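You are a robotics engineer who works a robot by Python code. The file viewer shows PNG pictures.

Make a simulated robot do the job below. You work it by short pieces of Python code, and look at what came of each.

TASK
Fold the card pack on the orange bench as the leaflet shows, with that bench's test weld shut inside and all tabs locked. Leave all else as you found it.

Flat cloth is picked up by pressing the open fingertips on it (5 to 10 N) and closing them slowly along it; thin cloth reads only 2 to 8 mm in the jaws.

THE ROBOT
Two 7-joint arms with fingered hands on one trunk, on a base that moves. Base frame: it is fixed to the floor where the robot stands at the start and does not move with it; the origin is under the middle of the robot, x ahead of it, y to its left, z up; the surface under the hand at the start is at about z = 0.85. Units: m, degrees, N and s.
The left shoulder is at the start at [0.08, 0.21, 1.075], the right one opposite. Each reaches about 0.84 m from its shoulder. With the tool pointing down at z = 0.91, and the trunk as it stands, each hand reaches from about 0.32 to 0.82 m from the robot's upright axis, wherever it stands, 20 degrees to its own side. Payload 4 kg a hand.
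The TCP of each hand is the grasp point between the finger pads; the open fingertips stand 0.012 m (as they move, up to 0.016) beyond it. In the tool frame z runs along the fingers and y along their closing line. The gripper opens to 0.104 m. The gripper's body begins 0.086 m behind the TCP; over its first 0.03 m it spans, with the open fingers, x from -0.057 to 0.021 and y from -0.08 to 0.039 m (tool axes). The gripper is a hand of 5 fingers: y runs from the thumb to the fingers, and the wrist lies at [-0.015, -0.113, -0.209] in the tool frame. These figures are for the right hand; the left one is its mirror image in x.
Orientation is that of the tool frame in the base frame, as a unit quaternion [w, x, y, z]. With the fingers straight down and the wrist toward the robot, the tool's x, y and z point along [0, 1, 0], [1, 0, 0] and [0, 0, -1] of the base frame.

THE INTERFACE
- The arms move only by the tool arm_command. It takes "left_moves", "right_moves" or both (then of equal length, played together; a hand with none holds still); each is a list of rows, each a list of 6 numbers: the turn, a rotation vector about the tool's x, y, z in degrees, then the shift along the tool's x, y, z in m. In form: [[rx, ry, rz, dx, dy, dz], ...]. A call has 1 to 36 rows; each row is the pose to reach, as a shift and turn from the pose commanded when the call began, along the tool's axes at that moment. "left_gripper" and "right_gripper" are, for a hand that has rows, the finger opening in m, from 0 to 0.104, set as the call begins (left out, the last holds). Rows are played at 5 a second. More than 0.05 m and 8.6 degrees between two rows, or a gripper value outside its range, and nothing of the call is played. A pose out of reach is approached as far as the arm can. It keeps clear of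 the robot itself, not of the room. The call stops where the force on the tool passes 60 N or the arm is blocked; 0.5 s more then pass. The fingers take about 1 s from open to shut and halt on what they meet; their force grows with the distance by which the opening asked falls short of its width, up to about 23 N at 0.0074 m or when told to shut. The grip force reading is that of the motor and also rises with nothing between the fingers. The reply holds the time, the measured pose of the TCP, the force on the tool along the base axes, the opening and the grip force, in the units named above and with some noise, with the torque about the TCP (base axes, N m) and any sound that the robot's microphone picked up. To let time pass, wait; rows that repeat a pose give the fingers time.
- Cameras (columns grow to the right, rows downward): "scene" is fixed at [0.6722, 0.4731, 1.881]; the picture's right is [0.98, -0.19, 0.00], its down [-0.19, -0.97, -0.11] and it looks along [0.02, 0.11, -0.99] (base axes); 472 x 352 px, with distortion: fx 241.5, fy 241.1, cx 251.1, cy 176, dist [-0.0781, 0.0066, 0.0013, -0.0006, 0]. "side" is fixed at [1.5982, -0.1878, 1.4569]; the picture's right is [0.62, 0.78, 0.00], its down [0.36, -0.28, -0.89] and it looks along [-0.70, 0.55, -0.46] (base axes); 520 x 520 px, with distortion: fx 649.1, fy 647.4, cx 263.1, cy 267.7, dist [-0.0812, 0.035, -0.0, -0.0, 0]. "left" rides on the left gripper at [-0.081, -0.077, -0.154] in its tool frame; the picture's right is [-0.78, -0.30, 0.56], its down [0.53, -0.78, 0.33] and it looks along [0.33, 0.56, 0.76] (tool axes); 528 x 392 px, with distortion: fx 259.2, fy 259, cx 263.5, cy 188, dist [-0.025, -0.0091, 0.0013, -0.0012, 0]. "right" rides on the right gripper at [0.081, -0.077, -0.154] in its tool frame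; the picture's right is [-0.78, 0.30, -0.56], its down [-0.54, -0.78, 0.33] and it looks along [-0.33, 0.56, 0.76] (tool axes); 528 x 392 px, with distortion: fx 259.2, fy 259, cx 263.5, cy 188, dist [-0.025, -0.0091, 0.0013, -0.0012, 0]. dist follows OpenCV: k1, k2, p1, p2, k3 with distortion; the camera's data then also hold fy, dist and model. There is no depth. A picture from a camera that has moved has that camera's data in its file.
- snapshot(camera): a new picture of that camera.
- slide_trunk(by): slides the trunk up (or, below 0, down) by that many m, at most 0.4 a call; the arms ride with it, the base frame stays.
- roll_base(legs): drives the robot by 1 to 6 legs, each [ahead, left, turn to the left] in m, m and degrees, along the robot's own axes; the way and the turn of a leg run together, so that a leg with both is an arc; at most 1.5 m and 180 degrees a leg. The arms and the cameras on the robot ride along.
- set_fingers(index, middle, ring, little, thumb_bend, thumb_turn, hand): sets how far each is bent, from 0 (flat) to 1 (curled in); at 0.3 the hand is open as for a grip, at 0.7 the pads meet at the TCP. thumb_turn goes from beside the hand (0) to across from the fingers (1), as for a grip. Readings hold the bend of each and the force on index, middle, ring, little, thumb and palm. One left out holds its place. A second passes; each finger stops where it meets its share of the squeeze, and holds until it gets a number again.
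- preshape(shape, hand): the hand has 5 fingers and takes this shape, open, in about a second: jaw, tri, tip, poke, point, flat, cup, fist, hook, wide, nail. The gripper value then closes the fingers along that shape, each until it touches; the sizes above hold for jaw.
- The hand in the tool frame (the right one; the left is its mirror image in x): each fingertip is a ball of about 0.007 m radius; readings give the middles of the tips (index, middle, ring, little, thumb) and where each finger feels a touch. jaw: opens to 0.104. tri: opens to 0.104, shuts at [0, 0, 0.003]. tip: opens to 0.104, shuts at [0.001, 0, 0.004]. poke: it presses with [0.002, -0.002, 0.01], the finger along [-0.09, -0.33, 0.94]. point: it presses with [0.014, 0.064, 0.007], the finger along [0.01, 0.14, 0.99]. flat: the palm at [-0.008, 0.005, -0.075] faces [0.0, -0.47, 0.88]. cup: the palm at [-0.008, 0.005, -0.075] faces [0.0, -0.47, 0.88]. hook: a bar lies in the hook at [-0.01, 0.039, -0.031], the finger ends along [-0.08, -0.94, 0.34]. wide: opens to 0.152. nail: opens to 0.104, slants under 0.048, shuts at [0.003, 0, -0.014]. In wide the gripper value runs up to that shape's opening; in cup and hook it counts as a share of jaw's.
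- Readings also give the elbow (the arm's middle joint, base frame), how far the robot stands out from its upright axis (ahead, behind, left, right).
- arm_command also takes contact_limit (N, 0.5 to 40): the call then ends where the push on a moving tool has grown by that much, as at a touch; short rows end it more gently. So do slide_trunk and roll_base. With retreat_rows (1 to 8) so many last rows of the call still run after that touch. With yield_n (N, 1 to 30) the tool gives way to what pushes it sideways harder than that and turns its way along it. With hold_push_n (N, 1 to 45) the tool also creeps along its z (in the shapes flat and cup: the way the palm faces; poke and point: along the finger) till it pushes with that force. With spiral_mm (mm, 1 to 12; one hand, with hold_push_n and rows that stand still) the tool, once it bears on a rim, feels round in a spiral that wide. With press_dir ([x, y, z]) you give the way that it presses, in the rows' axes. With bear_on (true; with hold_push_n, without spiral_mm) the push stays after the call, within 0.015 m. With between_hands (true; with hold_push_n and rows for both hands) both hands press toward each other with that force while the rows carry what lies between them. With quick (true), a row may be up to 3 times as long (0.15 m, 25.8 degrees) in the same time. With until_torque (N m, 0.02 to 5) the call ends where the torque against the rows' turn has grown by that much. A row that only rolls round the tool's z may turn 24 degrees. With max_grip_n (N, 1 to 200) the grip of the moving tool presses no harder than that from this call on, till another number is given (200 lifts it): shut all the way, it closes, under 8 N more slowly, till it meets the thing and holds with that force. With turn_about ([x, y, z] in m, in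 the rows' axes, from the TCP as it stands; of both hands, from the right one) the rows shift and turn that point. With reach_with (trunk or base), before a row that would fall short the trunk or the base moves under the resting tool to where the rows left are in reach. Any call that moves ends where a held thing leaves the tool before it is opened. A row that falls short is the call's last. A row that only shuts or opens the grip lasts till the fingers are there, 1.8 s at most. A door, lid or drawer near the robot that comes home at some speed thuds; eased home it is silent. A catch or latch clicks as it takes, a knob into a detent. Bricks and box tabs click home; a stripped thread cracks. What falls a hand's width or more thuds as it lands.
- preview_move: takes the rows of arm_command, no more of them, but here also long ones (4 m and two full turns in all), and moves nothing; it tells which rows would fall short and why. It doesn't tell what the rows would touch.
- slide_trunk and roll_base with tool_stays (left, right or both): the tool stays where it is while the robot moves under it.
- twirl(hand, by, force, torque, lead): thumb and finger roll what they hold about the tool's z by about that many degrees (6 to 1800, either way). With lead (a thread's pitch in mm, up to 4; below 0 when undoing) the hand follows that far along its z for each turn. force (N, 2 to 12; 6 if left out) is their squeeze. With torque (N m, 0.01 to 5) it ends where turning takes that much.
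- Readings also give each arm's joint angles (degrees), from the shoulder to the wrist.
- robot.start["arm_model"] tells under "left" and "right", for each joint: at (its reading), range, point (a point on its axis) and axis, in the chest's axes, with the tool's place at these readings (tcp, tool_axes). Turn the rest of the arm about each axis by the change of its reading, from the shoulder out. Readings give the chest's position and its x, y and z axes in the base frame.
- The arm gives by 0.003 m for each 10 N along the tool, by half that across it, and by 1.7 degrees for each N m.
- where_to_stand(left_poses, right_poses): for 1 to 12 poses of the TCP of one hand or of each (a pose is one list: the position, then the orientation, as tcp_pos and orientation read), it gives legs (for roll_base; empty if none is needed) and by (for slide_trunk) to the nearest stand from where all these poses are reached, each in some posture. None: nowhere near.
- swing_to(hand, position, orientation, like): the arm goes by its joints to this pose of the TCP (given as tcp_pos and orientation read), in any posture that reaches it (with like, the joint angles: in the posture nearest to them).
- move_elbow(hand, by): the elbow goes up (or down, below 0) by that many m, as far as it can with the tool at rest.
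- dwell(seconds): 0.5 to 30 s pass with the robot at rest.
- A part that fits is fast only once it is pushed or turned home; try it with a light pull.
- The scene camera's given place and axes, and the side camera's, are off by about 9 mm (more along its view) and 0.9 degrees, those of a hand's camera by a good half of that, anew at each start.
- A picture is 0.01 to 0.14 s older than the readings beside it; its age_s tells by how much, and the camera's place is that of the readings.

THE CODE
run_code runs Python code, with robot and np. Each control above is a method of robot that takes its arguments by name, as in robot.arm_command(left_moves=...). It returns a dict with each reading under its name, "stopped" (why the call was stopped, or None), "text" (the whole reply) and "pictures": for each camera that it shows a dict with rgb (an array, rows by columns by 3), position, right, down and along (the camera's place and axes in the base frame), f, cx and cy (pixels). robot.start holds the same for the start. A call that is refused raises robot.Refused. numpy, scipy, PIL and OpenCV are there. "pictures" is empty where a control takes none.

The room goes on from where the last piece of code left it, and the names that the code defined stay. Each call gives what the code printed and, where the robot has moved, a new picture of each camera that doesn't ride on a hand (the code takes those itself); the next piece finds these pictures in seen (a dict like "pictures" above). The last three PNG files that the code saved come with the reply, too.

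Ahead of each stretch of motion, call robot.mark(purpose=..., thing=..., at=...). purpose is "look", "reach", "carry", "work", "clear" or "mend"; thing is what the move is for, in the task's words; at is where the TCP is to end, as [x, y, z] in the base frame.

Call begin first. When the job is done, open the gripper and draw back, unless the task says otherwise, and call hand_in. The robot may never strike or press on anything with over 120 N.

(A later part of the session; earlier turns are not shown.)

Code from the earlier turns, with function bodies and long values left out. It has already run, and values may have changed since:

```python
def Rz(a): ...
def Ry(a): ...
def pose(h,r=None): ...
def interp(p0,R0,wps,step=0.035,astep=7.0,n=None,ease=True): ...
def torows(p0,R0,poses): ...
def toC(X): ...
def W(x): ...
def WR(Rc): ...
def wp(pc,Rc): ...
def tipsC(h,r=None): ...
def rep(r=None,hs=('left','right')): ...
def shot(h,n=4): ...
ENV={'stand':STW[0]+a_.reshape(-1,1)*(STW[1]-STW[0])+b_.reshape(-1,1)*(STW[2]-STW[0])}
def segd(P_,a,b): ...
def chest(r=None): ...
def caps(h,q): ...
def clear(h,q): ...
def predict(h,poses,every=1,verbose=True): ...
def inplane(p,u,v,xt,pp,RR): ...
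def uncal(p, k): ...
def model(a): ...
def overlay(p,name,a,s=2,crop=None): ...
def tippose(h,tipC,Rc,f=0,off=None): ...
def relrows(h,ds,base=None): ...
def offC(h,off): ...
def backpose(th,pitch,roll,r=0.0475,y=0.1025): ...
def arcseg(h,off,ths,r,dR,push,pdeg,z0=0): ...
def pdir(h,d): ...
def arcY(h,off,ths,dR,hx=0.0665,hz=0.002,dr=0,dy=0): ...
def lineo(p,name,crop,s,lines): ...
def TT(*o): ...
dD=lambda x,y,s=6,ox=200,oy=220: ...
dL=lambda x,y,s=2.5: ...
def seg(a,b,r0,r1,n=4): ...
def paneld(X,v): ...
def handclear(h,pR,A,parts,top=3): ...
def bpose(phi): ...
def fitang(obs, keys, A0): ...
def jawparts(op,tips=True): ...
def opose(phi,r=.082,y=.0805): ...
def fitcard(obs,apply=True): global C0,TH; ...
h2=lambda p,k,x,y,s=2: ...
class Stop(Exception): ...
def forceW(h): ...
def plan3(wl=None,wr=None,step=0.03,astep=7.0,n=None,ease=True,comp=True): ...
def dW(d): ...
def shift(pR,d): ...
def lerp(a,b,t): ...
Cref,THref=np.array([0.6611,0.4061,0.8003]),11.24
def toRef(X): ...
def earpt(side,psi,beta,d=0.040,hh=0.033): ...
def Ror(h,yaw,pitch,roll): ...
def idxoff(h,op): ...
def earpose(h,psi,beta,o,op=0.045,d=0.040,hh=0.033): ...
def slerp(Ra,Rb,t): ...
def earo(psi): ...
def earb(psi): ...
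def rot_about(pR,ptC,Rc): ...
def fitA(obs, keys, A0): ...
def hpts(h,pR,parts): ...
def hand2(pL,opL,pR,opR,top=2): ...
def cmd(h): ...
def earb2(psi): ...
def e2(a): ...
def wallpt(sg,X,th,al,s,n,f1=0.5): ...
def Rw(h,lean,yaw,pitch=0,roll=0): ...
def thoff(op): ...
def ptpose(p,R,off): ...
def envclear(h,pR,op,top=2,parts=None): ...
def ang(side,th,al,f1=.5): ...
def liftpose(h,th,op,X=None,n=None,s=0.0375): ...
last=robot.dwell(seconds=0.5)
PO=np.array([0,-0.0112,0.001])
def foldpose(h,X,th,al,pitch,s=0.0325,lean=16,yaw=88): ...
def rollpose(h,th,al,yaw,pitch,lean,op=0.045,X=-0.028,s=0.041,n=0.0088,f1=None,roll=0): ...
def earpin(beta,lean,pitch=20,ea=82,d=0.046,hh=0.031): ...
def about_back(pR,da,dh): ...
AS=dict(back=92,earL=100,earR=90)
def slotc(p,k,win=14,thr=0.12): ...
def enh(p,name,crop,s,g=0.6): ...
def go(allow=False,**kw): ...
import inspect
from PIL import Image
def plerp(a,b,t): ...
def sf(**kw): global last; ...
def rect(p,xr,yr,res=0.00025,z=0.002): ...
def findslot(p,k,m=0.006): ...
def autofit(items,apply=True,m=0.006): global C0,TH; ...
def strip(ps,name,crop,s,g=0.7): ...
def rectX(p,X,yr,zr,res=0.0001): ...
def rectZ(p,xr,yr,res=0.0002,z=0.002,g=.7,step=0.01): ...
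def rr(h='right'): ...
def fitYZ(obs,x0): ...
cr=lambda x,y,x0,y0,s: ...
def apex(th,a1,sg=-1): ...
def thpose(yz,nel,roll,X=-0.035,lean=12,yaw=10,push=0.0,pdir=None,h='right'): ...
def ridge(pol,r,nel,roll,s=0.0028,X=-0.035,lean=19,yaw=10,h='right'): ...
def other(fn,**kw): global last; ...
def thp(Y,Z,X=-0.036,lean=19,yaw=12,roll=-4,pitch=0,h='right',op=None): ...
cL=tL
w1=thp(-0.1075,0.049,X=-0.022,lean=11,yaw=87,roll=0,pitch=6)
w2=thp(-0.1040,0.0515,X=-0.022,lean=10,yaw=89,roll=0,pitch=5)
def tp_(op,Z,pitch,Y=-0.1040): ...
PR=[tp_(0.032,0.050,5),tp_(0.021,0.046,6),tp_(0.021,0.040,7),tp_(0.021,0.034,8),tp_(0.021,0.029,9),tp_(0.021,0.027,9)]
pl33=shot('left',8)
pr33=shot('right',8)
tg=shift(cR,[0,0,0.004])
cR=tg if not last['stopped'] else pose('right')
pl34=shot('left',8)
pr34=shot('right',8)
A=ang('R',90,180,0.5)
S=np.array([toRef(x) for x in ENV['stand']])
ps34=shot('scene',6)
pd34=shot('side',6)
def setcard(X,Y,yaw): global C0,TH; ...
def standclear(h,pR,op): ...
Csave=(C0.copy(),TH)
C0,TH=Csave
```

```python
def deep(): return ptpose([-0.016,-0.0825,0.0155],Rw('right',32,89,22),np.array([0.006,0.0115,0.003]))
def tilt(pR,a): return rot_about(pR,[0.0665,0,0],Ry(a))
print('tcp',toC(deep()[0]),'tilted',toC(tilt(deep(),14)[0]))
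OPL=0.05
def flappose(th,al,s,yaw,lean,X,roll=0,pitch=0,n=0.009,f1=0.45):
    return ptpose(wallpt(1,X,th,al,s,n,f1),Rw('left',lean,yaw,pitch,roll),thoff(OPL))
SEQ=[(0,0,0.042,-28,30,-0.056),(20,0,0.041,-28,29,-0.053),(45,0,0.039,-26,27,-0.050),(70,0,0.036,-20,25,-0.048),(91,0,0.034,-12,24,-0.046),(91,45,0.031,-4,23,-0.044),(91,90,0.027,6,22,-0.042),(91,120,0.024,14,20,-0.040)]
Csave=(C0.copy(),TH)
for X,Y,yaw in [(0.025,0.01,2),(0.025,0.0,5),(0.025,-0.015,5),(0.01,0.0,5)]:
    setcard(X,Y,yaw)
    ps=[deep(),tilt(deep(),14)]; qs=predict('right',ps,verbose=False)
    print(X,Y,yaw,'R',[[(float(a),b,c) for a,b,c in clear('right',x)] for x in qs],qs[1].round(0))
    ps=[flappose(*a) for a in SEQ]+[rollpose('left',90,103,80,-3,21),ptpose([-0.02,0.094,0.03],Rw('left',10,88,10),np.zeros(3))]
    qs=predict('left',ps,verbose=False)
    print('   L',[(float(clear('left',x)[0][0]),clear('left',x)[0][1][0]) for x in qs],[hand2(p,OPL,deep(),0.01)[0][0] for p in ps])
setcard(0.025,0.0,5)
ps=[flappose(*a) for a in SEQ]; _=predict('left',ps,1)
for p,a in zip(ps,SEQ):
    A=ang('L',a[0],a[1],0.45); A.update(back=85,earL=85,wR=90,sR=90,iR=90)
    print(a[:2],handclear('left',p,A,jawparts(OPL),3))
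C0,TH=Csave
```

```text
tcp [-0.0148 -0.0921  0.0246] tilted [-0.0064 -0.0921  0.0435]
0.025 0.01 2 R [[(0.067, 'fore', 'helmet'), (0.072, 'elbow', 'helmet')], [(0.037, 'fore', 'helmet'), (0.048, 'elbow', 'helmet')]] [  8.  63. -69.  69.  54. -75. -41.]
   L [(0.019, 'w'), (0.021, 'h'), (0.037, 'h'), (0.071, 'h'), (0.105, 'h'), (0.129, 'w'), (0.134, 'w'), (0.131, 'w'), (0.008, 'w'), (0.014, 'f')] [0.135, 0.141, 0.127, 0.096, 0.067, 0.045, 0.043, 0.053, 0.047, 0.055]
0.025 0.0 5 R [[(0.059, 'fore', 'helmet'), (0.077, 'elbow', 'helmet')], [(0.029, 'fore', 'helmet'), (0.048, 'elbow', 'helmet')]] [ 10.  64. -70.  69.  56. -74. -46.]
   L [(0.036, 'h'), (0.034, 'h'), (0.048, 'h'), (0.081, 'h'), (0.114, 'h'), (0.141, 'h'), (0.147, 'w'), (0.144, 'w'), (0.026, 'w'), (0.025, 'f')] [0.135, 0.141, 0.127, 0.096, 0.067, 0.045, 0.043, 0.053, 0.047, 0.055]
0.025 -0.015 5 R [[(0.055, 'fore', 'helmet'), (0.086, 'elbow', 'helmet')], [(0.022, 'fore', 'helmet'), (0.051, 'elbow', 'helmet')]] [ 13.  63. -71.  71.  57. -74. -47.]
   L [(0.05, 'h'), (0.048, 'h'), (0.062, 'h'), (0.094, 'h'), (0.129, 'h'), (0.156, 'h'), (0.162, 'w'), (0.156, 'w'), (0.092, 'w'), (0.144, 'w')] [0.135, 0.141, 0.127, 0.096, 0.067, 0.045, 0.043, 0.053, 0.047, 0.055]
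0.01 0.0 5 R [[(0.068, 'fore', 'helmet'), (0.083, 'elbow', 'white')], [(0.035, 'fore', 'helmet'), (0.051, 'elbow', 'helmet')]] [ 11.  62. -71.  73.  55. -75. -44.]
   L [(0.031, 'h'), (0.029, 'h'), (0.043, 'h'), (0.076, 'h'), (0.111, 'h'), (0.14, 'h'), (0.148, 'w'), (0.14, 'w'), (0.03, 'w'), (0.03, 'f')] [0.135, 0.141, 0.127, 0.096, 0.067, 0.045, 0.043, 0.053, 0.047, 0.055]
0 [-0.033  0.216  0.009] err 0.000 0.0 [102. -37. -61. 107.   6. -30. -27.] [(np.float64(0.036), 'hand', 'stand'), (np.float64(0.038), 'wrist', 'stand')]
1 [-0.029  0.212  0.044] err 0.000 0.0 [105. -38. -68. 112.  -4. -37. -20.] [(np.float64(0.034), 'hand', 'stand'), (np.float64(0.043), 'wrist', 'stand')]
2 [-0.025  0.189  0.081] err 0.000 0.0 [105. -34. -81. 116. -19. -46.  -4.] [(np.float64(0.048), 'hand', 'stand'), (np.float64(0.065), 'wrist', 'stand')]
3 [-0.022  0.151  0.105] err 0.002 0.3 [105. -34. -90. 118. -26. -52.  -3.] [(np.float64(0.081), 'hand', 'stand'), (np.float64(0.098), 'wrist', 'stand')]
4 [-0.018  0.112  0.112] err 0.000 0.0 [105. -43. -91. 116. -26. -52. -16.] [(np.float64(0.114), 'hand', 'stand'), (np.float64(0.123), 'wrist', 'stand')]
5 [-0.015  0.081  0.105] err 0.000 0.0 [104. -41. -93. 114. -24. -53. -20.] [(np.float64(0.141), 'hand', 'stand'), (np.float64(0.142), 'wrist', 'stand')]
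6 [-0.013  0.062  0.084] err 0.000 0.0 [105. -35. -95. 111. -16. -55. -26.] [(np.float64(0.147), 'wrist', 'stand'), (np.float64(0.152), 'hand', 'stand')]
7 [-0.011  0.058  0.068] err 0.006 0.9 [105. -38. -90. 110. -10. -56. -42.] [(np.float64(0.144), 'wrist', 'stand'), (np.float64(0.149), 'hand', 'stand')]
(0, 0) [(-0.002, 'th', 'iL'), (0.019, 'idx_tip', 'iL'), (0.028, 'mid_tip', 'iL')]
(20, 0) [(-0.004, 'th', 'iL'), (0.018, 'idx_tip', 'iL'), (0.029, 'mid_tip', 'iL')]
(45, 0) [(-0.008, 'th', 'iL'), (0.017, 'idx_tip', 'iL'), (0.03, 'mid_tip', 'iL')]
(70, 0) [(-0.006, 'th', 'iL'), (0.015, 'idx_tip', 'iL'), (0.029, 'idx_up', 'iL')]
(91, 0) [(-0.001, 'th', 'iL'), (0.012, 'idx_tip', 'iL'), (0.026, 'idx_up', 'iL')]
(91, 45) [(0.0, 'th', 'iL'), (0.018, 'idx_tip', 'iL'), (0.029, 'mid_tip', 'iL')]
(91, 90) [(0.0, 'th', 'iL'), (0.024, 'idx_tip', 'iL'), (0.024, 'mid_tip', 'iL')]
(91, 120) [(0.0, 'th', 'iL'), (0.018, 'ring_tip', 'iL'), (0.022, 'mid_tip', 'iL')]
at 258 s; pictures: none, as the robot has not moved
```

```python
OPL=0.072
Csave=(C0.copy(),TH)
setcard(0.018,0.0,5)
for y0,r0 in [(-10,0),(0,-8),(5,-14),(-5,-5)]:
    SEQ=[(0,0,0.036,y0,30,-0.057,r0),(20,0,0.037,y0+2,30,-0.055,r0),(45,0,0.038,y0+8,29,-0.053,r0*.7),(70,0,0.038,y0*.5+14,28,-0.051,r0*.3),(91,0,0.037,20,27,-0.050,0),(91,45,0.033,22,25,-0.048,0),(91,90,0.029,24,22,-0.046,0),(91,120,0.026,24,20,-0.045,0)]
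    ps=[flappose(*a) for a in SEQ]; qs=predict('left',ps,verbose=False)
    print(y0,r0,[(float(clear('left',x)[0][0]),clear('left',x)[0][1][0]) for x in qs],[hand2(p,OPL,deep(),0.01)[0][0] for p in ps]); print('   ',qs[0].round(0),qs[2].round(0),qs[4].round(0),qs[7].round(0))
    out=[]
    for p,a in zip(ps,SEQ):
        A=ang('L',a[0],a[1],0.45); A.update(back=85,earL=85,wR=90,sR=90,iR=90)
        out.append([x[:2] for x in handclear('left',p,A,jawparts(OPL),2)])
    print('   ',out)
C0,TH=Csave
print(robot.start['arm_model']['left']['range'])
```

```text
-10 0 [(0.029, 'w'), (0.03, 'h'), (0.046, 'h'), (0.079, 'h'), (0.107, 'w'), (0.131, 'w'), (0.13, 'f'), (0.126, 'f')] [0.141, 0.148, 0.142, 0.12, 0.092, 0.062, 0.045, 0.044]
    [ 82. -18. -55. 108.  13. -35. -25.] [ 81.  -2. -69. 117.   4. -51.  -5.] [ 61.  20. -69. 118.   9. -62.   3.] [ 51.  24. -69. 109.   8. -62.   8.]
    [[(-0.002, 'th'), (0.025, 'idx_tip')], [(-0.004, 'th'), (0.021, 'idx_tip')], [(-0.007, 'th'), (0.017, 'idx_tip')], [(-0.004, 'th'), (0.015, 'mid_tip')], [(0.001, 'th'), (0.016, 'mid_tip')], [(0.0, 'th'), (0.019, 'mid_tip')], [(0.0, 'th'), (0.031, 'little_tip')], [(0.0, 'th'), (0.027, 'little_tip')]]
0 -8 [(0.045, 'w'), (0.047, 'h'), (0.058, 'h'), (0.082, 'w'), (0.107, 'w'), (0.131, 'w'), (0.132, 'f'), (0.127, 'f')] [0.128, 0.133, 0.137, 0.119, 0.092, 0.062, 0.045, 0.044]
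    [ 80. -19. -56. 108.   8. -33. -32.] [ 78.  -1. -69. 117.   3. -52. -13.] [ 60.  19. -67. 118.   9. -62.   2.] [ 50.  23. -67. 109.   8. -62.   7.]
    [[(-0.003, 'th'), (0.024, 'idx_tip')], [(-0.004, 'th'), (0.022, 'mid_tip')], [(-0.007, 'th'), (0.017, 'mid_tip')], [(-0.005, 'th'), (0.015, 'mid_tip')], [(0.001, 'th'), (0.016, 'mid_tip')], [(0.0, 'th'), (0.019, 'mid_tip')], [(0.0, 'th'), (0.031, 'little_tip')], [(0.0, 'th'), (0.027, 'little_tip')]]
5 -14 [(0.059, 'w'), (0.061, 'h'), (0.068, 'h'), (0.086, 'w'), (0.107, 'w'), (0.131, 'w'), (0.131, 'f'), (0.127, 'f')] [0.119, 0.122, 0.132, 0.117, 0.092, 0.062, 0.045, 0.044]
    [ 82. -21. -60. 108.   1. -31. -36.] [ 78.   1. -72. 117.  -1. -53. -14.] [ 60.  19. -68. 118.   9. -62.   2.] [ 50.  23. -68. 109.   8. -62.   7.]
    [[(-0.003, 'th'), (0.022, 'idx_tip')], [(-0.004, 'th'), (0.023, 'mid_tip')], [(-0.007, 'th'), (0.018, 'mid_tip')], [(-0.005, 'th'), (0.016, 'mid_tip')], [(0.001, 'th'), (0.016, 'mid_tip')], [(0.0, 'th'), (0.019, 'mid_tip')], [(0.0, 'th'), (0.031, 'little_tip')], [(0.0, 'th'), (0.027, 'little_tip')]]
-5 -5 [(0.04, 'w'), (0.041, 'h'), (0.053, 'h'), (0.081, 'w'), (0.107, 'w'), (0.131, 'w'), (0.13, 'f'), (0.125, 'f')] [0.131, 0.137, 0.137, 0.118, 0.092, 0.062, 0.045, 0.044]
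    [ 82. -19. -57. 108.   9. -33. -29.] [ 82.  -2. -72. 117.   2. -51.  -9.] [ 61.  20. -69. 118.   9. -62.   3.] [ 51.  24. -69. 109.   8. -62.   8.]
    [[(-0.002, 'th'), (0.025, 'idx_tip')], [(-0.004, 'th'), (0.022, 'mid_tip')], [(-0.007, 'th'), (0.017, 'mid_tip')], [(-0.005, 'th'), (0.015, 'mid_tip')], [(0.001, 'th'), (0.016, 'mid_tip')], [(0.0, 'th'), (0.019, 'mid_tip')], [(0.0, 'th'), (0.031, 'little_tip')], [(0.0, 'th'), (0.027, 'little_tip')]]
[[-107.0, 107.0], [-66.0, 124.0], [-147.0, 147.0], [2.0, 147.0], [-164.0, 164.0], [-115.0, 115.0], [-172.0, 172.0]]
at 258 s; pictures: none, as the robot has not moved
```

```python
D=shift(deep(),[0,-0.0005,0.001])
PR=interp(cR[0],cR[1],[shift(plerp(cR,D,0.1),[0,0,0.002]),D],step=0.008,astep=6.5)
robot.mark(purpose='reach',thing='right wall of the card pack',at=[float(v) for v in D[0]])
go(allow=True,right_moves=torows(cR[0],cR[1],[cR]+PR),right_gripper=0.026); cR=D if not last['stopped'] else pose('right')
rr(); rr('left')
pl35=shot('left',8); pr35=shot('right',8)
autofit([(pl35,['FL','FR','L1'])],m=0.012); autofit([(pr35,['FR'])]*2,apply=False)
A=ang('R',90,180,0.5); A['back']=86
enh(pl35,'b.png',(150,0,280,110),8)
overlay(pr35,'a.png',A,5,(160,110,360,300))
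Image.fromarray(rectX(pr35,-0.0635,(-0.11,-0.075),(0.0,0.07),0.0001)).save('c.png')
```

```text
t 261.8 right tcp [-0.0169 -0.0933  0.0272] F [-0.2  0.1  1.1] ff [0.1, 0.1, 0.1, 0.0, 1.6, 0.1] bend [0.65, 0.64, 0.63, 0.64, 0.6, 1.0] w 0.0257
  tips [[-0.0173, -0.0791, 0.0165], [-0.0029, -0.0788, 0.0262], [0.0101, -0.0775, 0.037], [0.0178, -0.0745, 0.0546], [-0.02, -0.1071, 0.0314]]
  touch [None, None, None, None, [-0.0003, -0.0094, -0.0006]]
t 261.8 left tcp [0.0223 0.0673 0.0287] F [-0.   1.8  0.1] ff [10.0, 1.0, 0.0, 0.1, 12.1, 0.0] bend [0.7, 0.72, 0.71, 0.72, 0.68, 1.0] w 0.0003
  tips [[0.0215, 0.0643, 0.0212], [0.032, 0.0657, 0.0331], [0.0453, 0.0652, 0.0441], [0.0517, 0.0641, 0.0614], [0.0204, 0.0765, 0.0283]]
  touch [[-0.0064, 0.0008, 0.0051], [0.0093, -0.0032, 0.0019], None, None, [0.0014, -0.0042, 0.0018]]
FL [-1.1 -0.1] score 0.28
FR [-4.1  0.1] score 0.29
L1 [ 0.1 -1.1] score 0.24
moved [-0.0027 -0.0019 -1.8383] res mm [-0.1 -0.1 -0.  -0.3  0.1  0.3]
C0 [0.655  0.458  0.8003] TH 7.320785544160838
FR [0.9 0.4] score 0.26
FR [0.9 0.4] score 0.26
moved [0.0008 0.0004 0.0602] res mm [0. 0. 0. 0.]
at 262 s; pictures: scene, side, b.png, a.png, c.png
```

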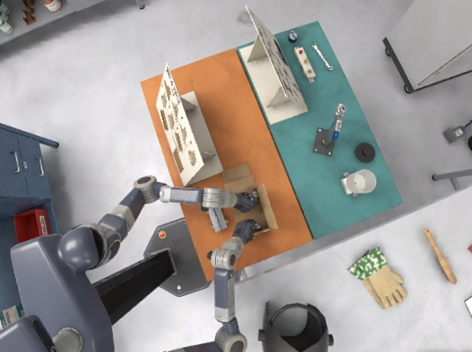

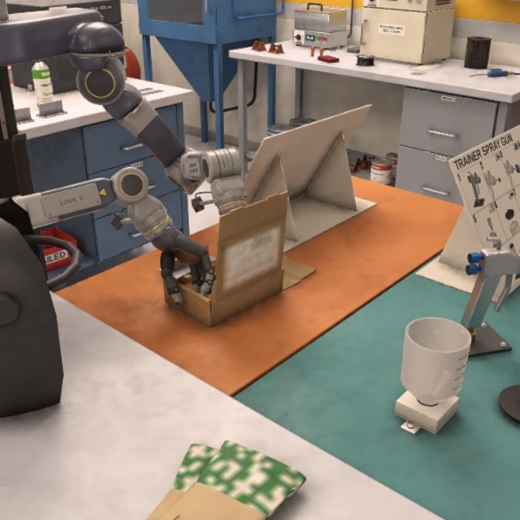

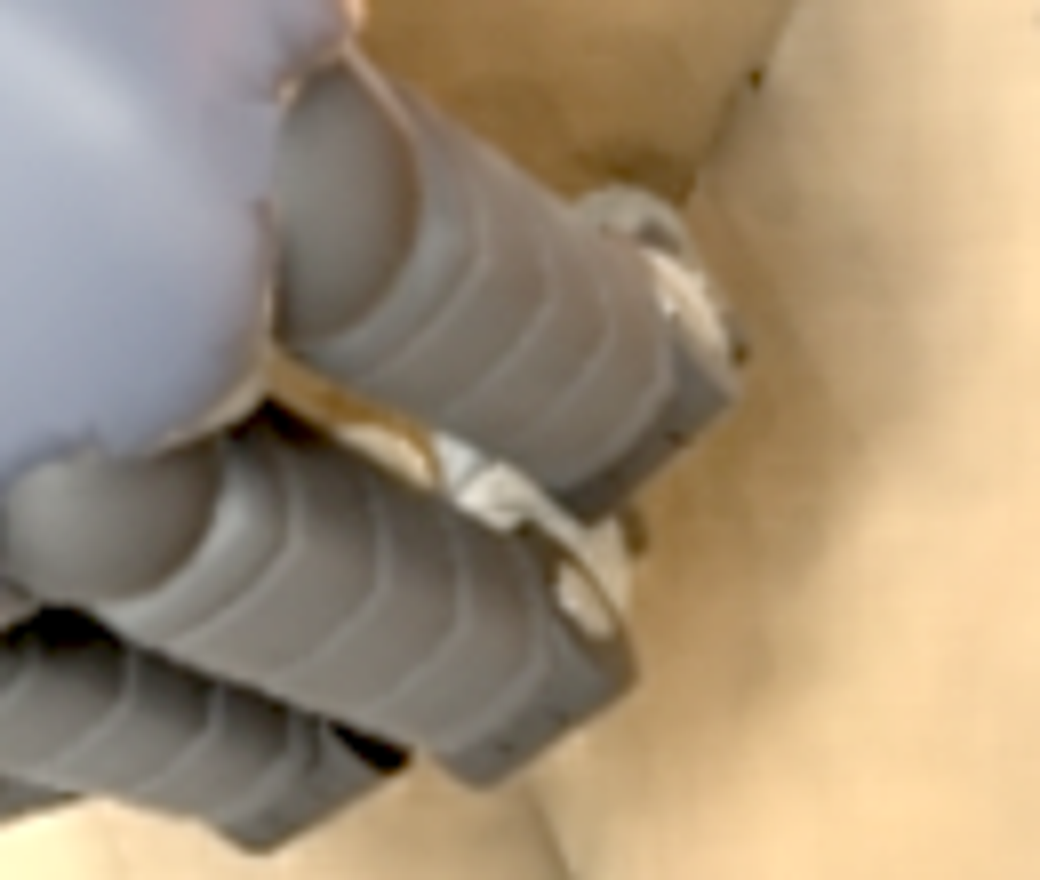

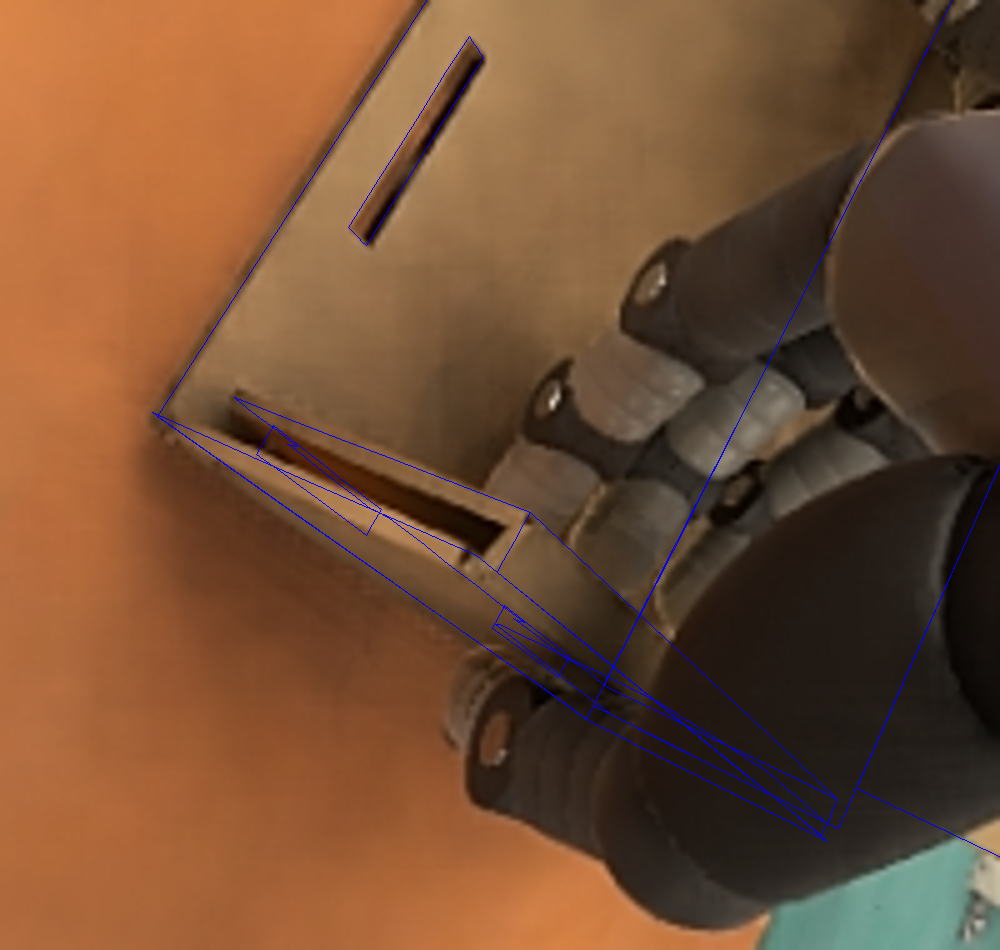

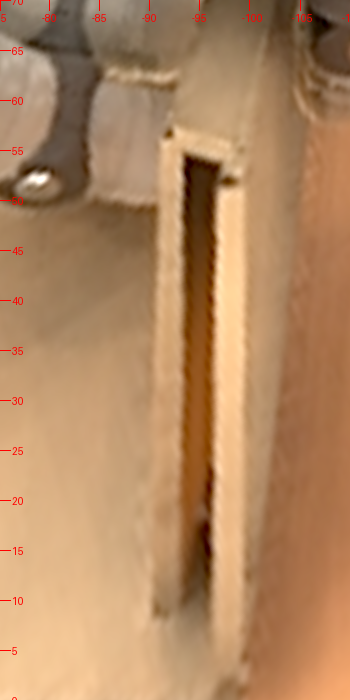

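```python
tg=shift(cR,[0,-0.001,-0.003])
tL=shift(cL,[-0.012,0.006,0.058])
PL=interp(cL[0],cL[1],[shift(cL,[-0.001,0.003,0.006]),tL],n=6)
PR=interp(cR[0],cR[1],[tg],n=2,ease=False); PR+=[tg]*(len(PL)-len(PR))
robot.mark(purpose='reach',thing='left side wall of the card pack',at=[float(v) for v in tL[0]])
go(allow=True,right_moves=torows(cR[0],cR[1],PR),right_gripper=0.0,left_moves=torows(cL[0],cL[1],PL),left_gripper=0.045,max_grip_n=17)
if last['stopped']: cR=pose('right'); cL=pose('left')
else: cR=tg; cL=tL
rr(); rr('left')
pl36=shot('left',6); pr36=shot('right',8); pd36=shot('side',6)
autofit([(pl36,['FL','FR','L1'])],m=0.012); autofit([(pr36,['FR','FL'])],apply=False)
A=ang('R',90,180,0.5); A.update(back=85,earL=85)
overlay(pl36,'b.png',A,2)
overlay(pd36,'a.png',A,5,(150,170,350,340))
Image.fromarray(np.hstack([rectX(p,-0.0635,(-0.11,-0.075),(0.0,0.07),0.0001) for p in (pr35,pr36)])).save('c.png')
```

```text
t 263.4 right tcp [-0.0104 -0.0918  0.0227] F [-0.5  1.  -0.2] ff [9.7, 2.6, 1.2, 0.0, 13.6, 0.0] bend [0.7, 0.71, 0.72, 0.71, 0.63, 1.0] w 0.005
  tips [[-0.0119, -0.0874, 0.0144], [0.0007, -0.0882, 0.0243], [0.014, -0.0898, 0.0385], [0.02, -0.0846, 0.0538], [-0.0128, -0.1056, 0.025]]
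  touch [[0.0059, 0.0022, 0.0043], [-0.0102, -0.0008, 0.0035], [-0.0274, -0.0038, 0.0013], None, [0.0016, -0.0096, 0.0008]]
t 263.4 left tcp [0.0092 0.0759 0.0846] F [-0.3  0.   0.5] ff [0.1, 0.0, 0.0, 0.0, 0.0, 0.1] bend [0.53, 0.53, 0.53, 0.53, 0.53, 1.0] w 0.0441
  tips [[0.0157, 0.0509, 0.0702], [0.0299, 0.0528, 0.0791], [0.041, 0.0531, 0.0914], [0.0488, 0.0478, 0.1087], [0.001, 0.1047, 0.091]]
  touch None
FL [8.4 4.6] score 0.09
FR [8.4 5.6] score 0.17
L1 [11.6  0.9] score 0.04
moved [ 0.0084  0.0051 -0.0001] res mm [ 0.   0.5 -0.  -0.5]
C0 [0.6626 0.4641 0.8003] TH 7.320707603383035
FR [2.1 0.9] score 0.15
FL [ 1.1 -6.1] score 0.09
moved [ 0.0016 -0.002   0.6901] res mm [ 0.  -3.5 -0.   3.5]
at 263 s; pictures: scene, side, b.png, a.png, c.png
```

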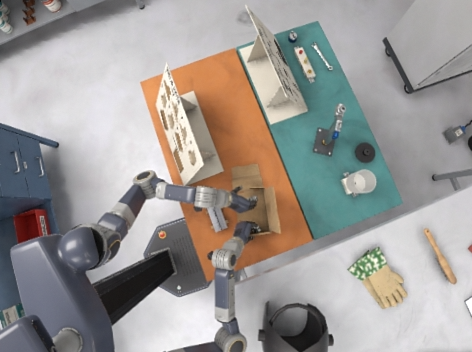

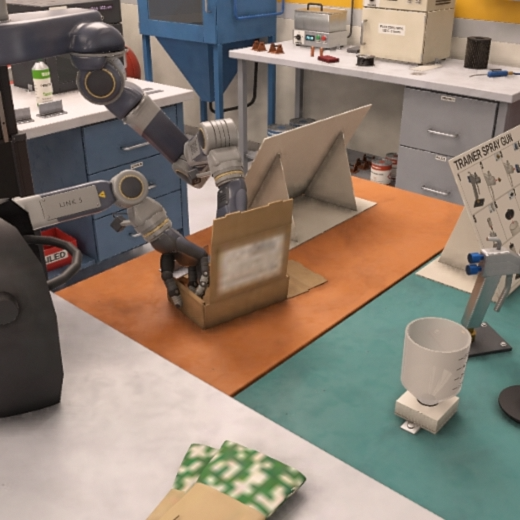

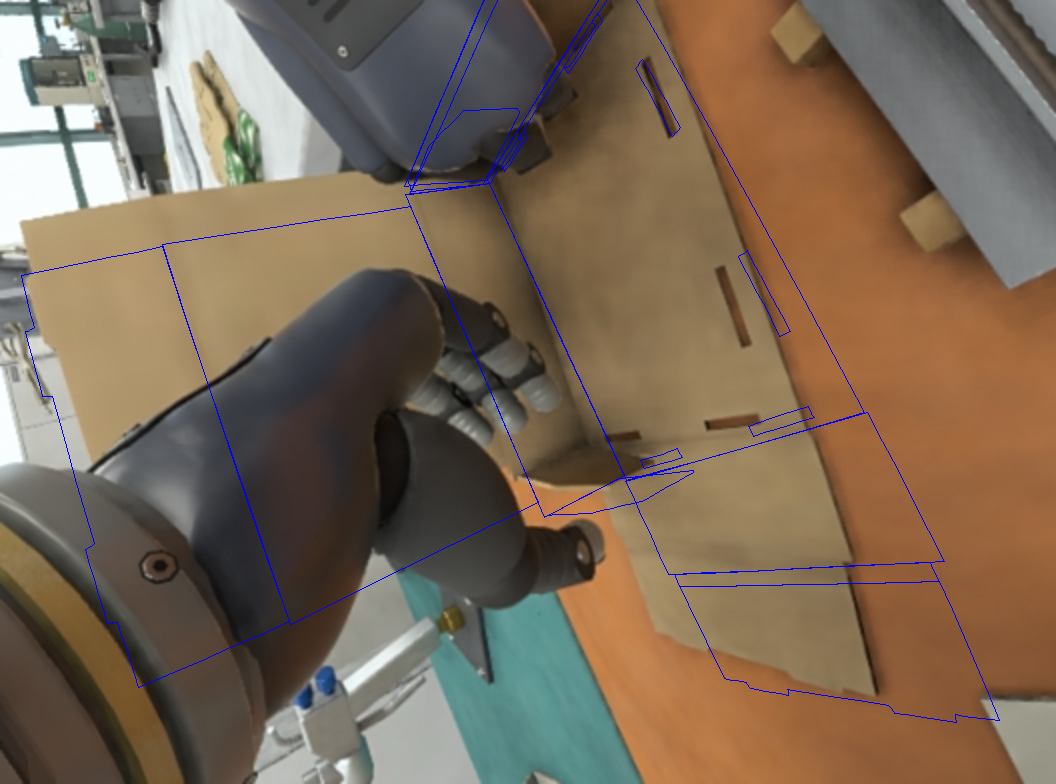

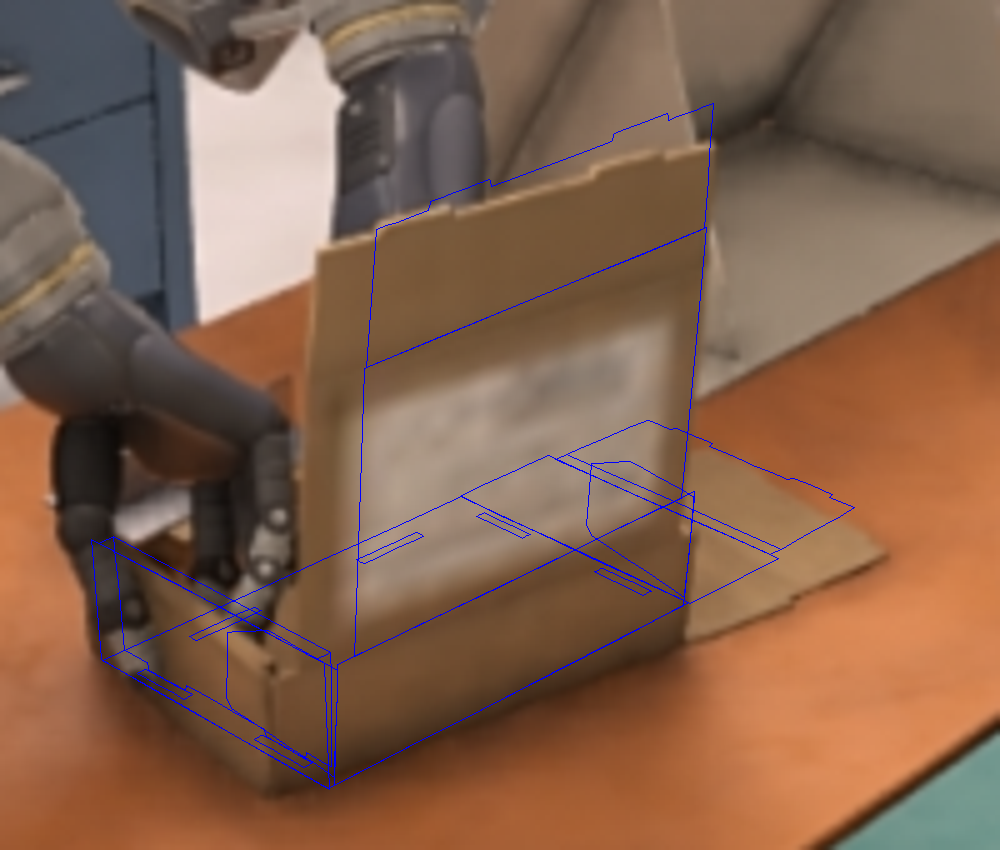

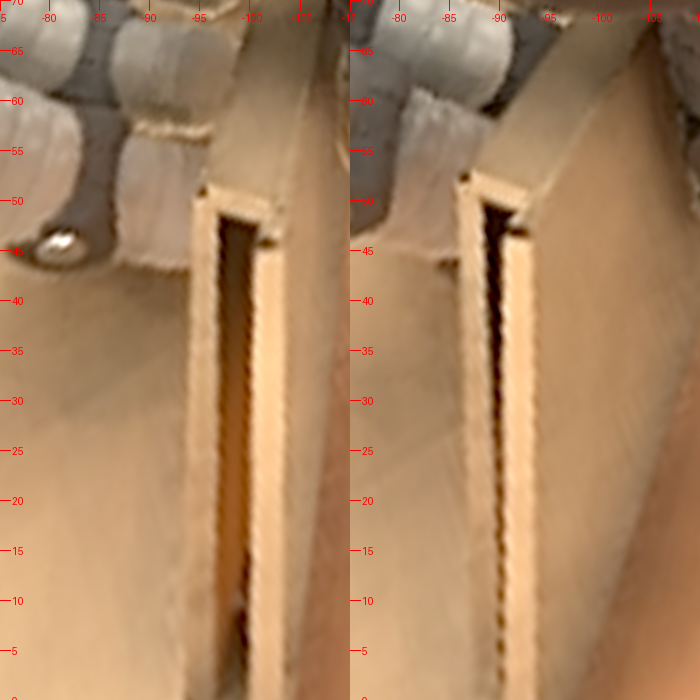

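```python
import inspect
pl=shot('left'); pr=shot('right'); ps=shot('scene'); pd=shot('side')
enh(pl,'a.png',(0,0,528,392),2); enh(pr,'b.png',(0,0,528,392),2); enh(pd,'c.png',(0,0,520,520),2)
rep()
```

```text
t 263.4 stopped None
left tcpC [0.0008 0.0708 0.0846] rot [ 41.   -8.  -72.2] F [-0.3  0.   0.5] w 0.0441 ff [0.1, 0.0, 0.0, 0.0, 0.0, 0.1] bend [0.53, 0.53, 0.53, 0.53, 0.53, 1.0]
   tipsC [[0.0074, 0.0458, 0.0702], [0.0215, 0.0477, 0.0791], [0.0327, 0.048, 0.0914], [0.0404, 0.0427, 0.1087], [-0.0074, 0.0996, 0.091]] elC [-0.35  0.22  0.14] q [51.2, 44.6, -64.1, 101.1, 40.9, -78.1, -61.3]
right tcpC [-0.0188 -0.0969  0.0227] rot [-39.9  -9.1  81.2] F [-0.5  1.  -0.2] w 0.005 ff [9.7, 2.6, 1.2, 0.0, 13.6, 0.0] bend [0.7, 0.71, 0.72, 0.71, 0.63, 1.0]
   tipsC [[-0.0202, -0.0926, 0.0144], [-0.0077, -0.0933, 0.0243], [0.0056, -0.095, 0.0385], [0.0116, -0.0897, 0.0538], [-0.0212, -0.1108, 0.025]] elC [-0.2  -0.42  0.2 ] q [7.4, 57.0, -80.1, 82.8, 30.5, -68.9, -18.3]
   touch [[0.0059, 0.0022, 0.0043], [-0.0102, -0.0008, 0.0035], [-0.0274, -0.0038, 0.0013], None, [0.0016, -0.0096, 0.0008]]
at 263 s; pictures: a.png, b.png, c.png
```

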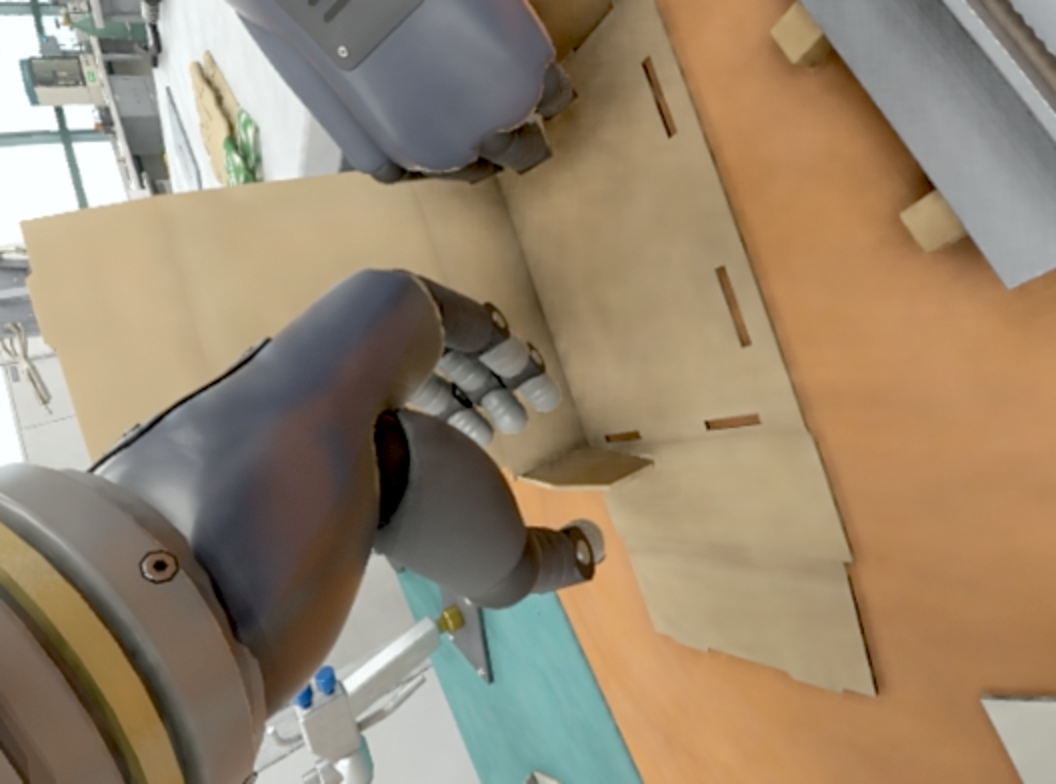

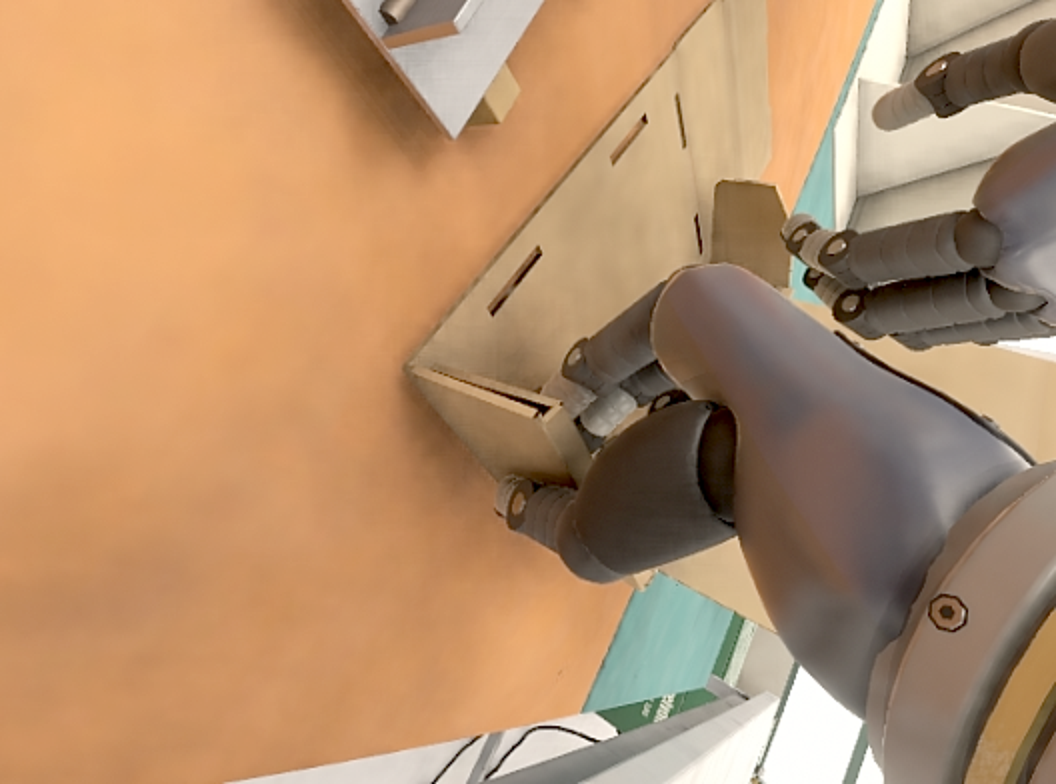

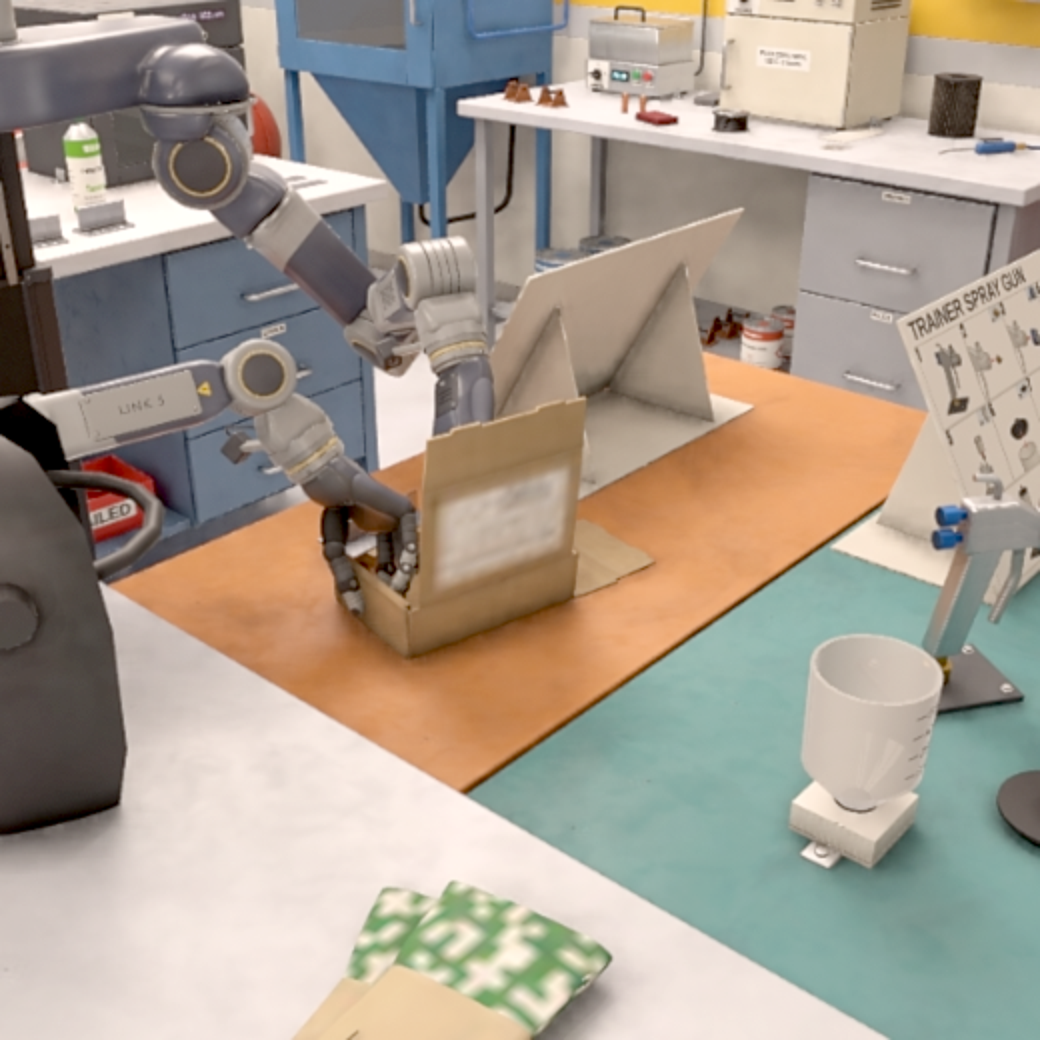

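```python
fitcard([h2(pl,'FR',659,97),h2(pl,'FL',733,306),h2(pl,'L1',733,422),h2(pr,'FR',515,281),h2(pr,'FL',629,139),h2(pr,'L1',681,121)])
autofit([(pl,['FL','FR','L1']),(pr,['FL','FR'])],True,0.005)
print('ref',toRef(C0),TH-THref)
rep()
print(AS)
A=dict(AS); A.update(wR=90,sR=90,iR=90,wL=0,sL=0,iL=0,earL=85,earR=90,back=85)
overlay(pl,'a.png',A); overlay(pr,'b.png',A); overlay(pd,'c.png',A,3,(140,150,360,370))
```

```text
card moved [ 0.0069 -0.0096 -8.9695] res [-1.2 -0.1 -0.4  0.2 -1.3  1.2 -1.1 -0.3 -0.9 -0.7 -0.4 -0.9]
C0 [0.6706 0.4555 0.8003] TH -1.6488125975834578
FL [-0.6  0.4] score 0.25
FR [-1.1  0.9] score 0.25
L1 [-0.6 -0.6] score 0.25
FL [1.6 1.6] score 0.25
FR [0.9 1.6] score 0.25
moved [-0.      0.0007 -0.0885] res mm [ 0.7  0.4  1.1 -0.1  0.8  1.4 -1.6 -0.8 -0.9 -0.8]
C0 [0.6706 0.4562 0.8003] TH -1.737324721796264
ref [0.0191 0.0473 0.    ] -12.977324721796265
t 263.4 stopped None
left tcpC [-0.0186  0.0777  0.0846] rot [ 40.8  -4.7 -63.6] F [-0.3 -0.   0.5] w 0.0441 ff [0.1, 0.0, 0.0, 0.0, 0.0, 0.1] bend [0.53, 0.53, 0.53, 0.53, 0.53, 1.0]
   tipsC [[-0.0082, 0.0541, 0.0702], [0.0054, 0.0582, 0.0791], [0.0164, 0.0602, 0.0914], [0.0249, 0.0562, 0.1087], [-0.0313, 0.1049, 0.091]] elC [-0.39  0.17  0.14] q [51.2, 44.6, -64.1, 101.1, 40.9, -78.1, -61.3]
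right tcpC [-0.0116 -0.091   0.0227] rot [-39.9 -12.5  89.9] F [-0.6  0.9 -0.2] w 0.005 ff [9.7, 2.6, 1.2, 0.0, 13.6, 0.0] bend [0.7, 0.71, 0.72, 0.71, 0.63, 1.0]
   tipsC [[-0.0137, -0.0869, 0.0144], [-0.0012, -0.0856, 0.0243], [0.0123, -0.0852, 0.0385], [0.0173, -0.0791, 0.0538], [-0.0118, -0.105, 0.025]] elC [-0.14 -0.44  0.2 ] q [7.4, 57.0, -80.1, 82.8, 30.5, -68.9, -18.3]
   touch [[0.0059, 0.0022, 0.0043], [-0.0102, -0.0008, 0.0035], [-0.0274, -0.0038, 0.0013], None, [0.0016, -0.0096, 0.0008]]
{'back': 92, 'earL': 100, 'earR': 90}
at 263 s; pictures: a.png, b.png, c.png
```

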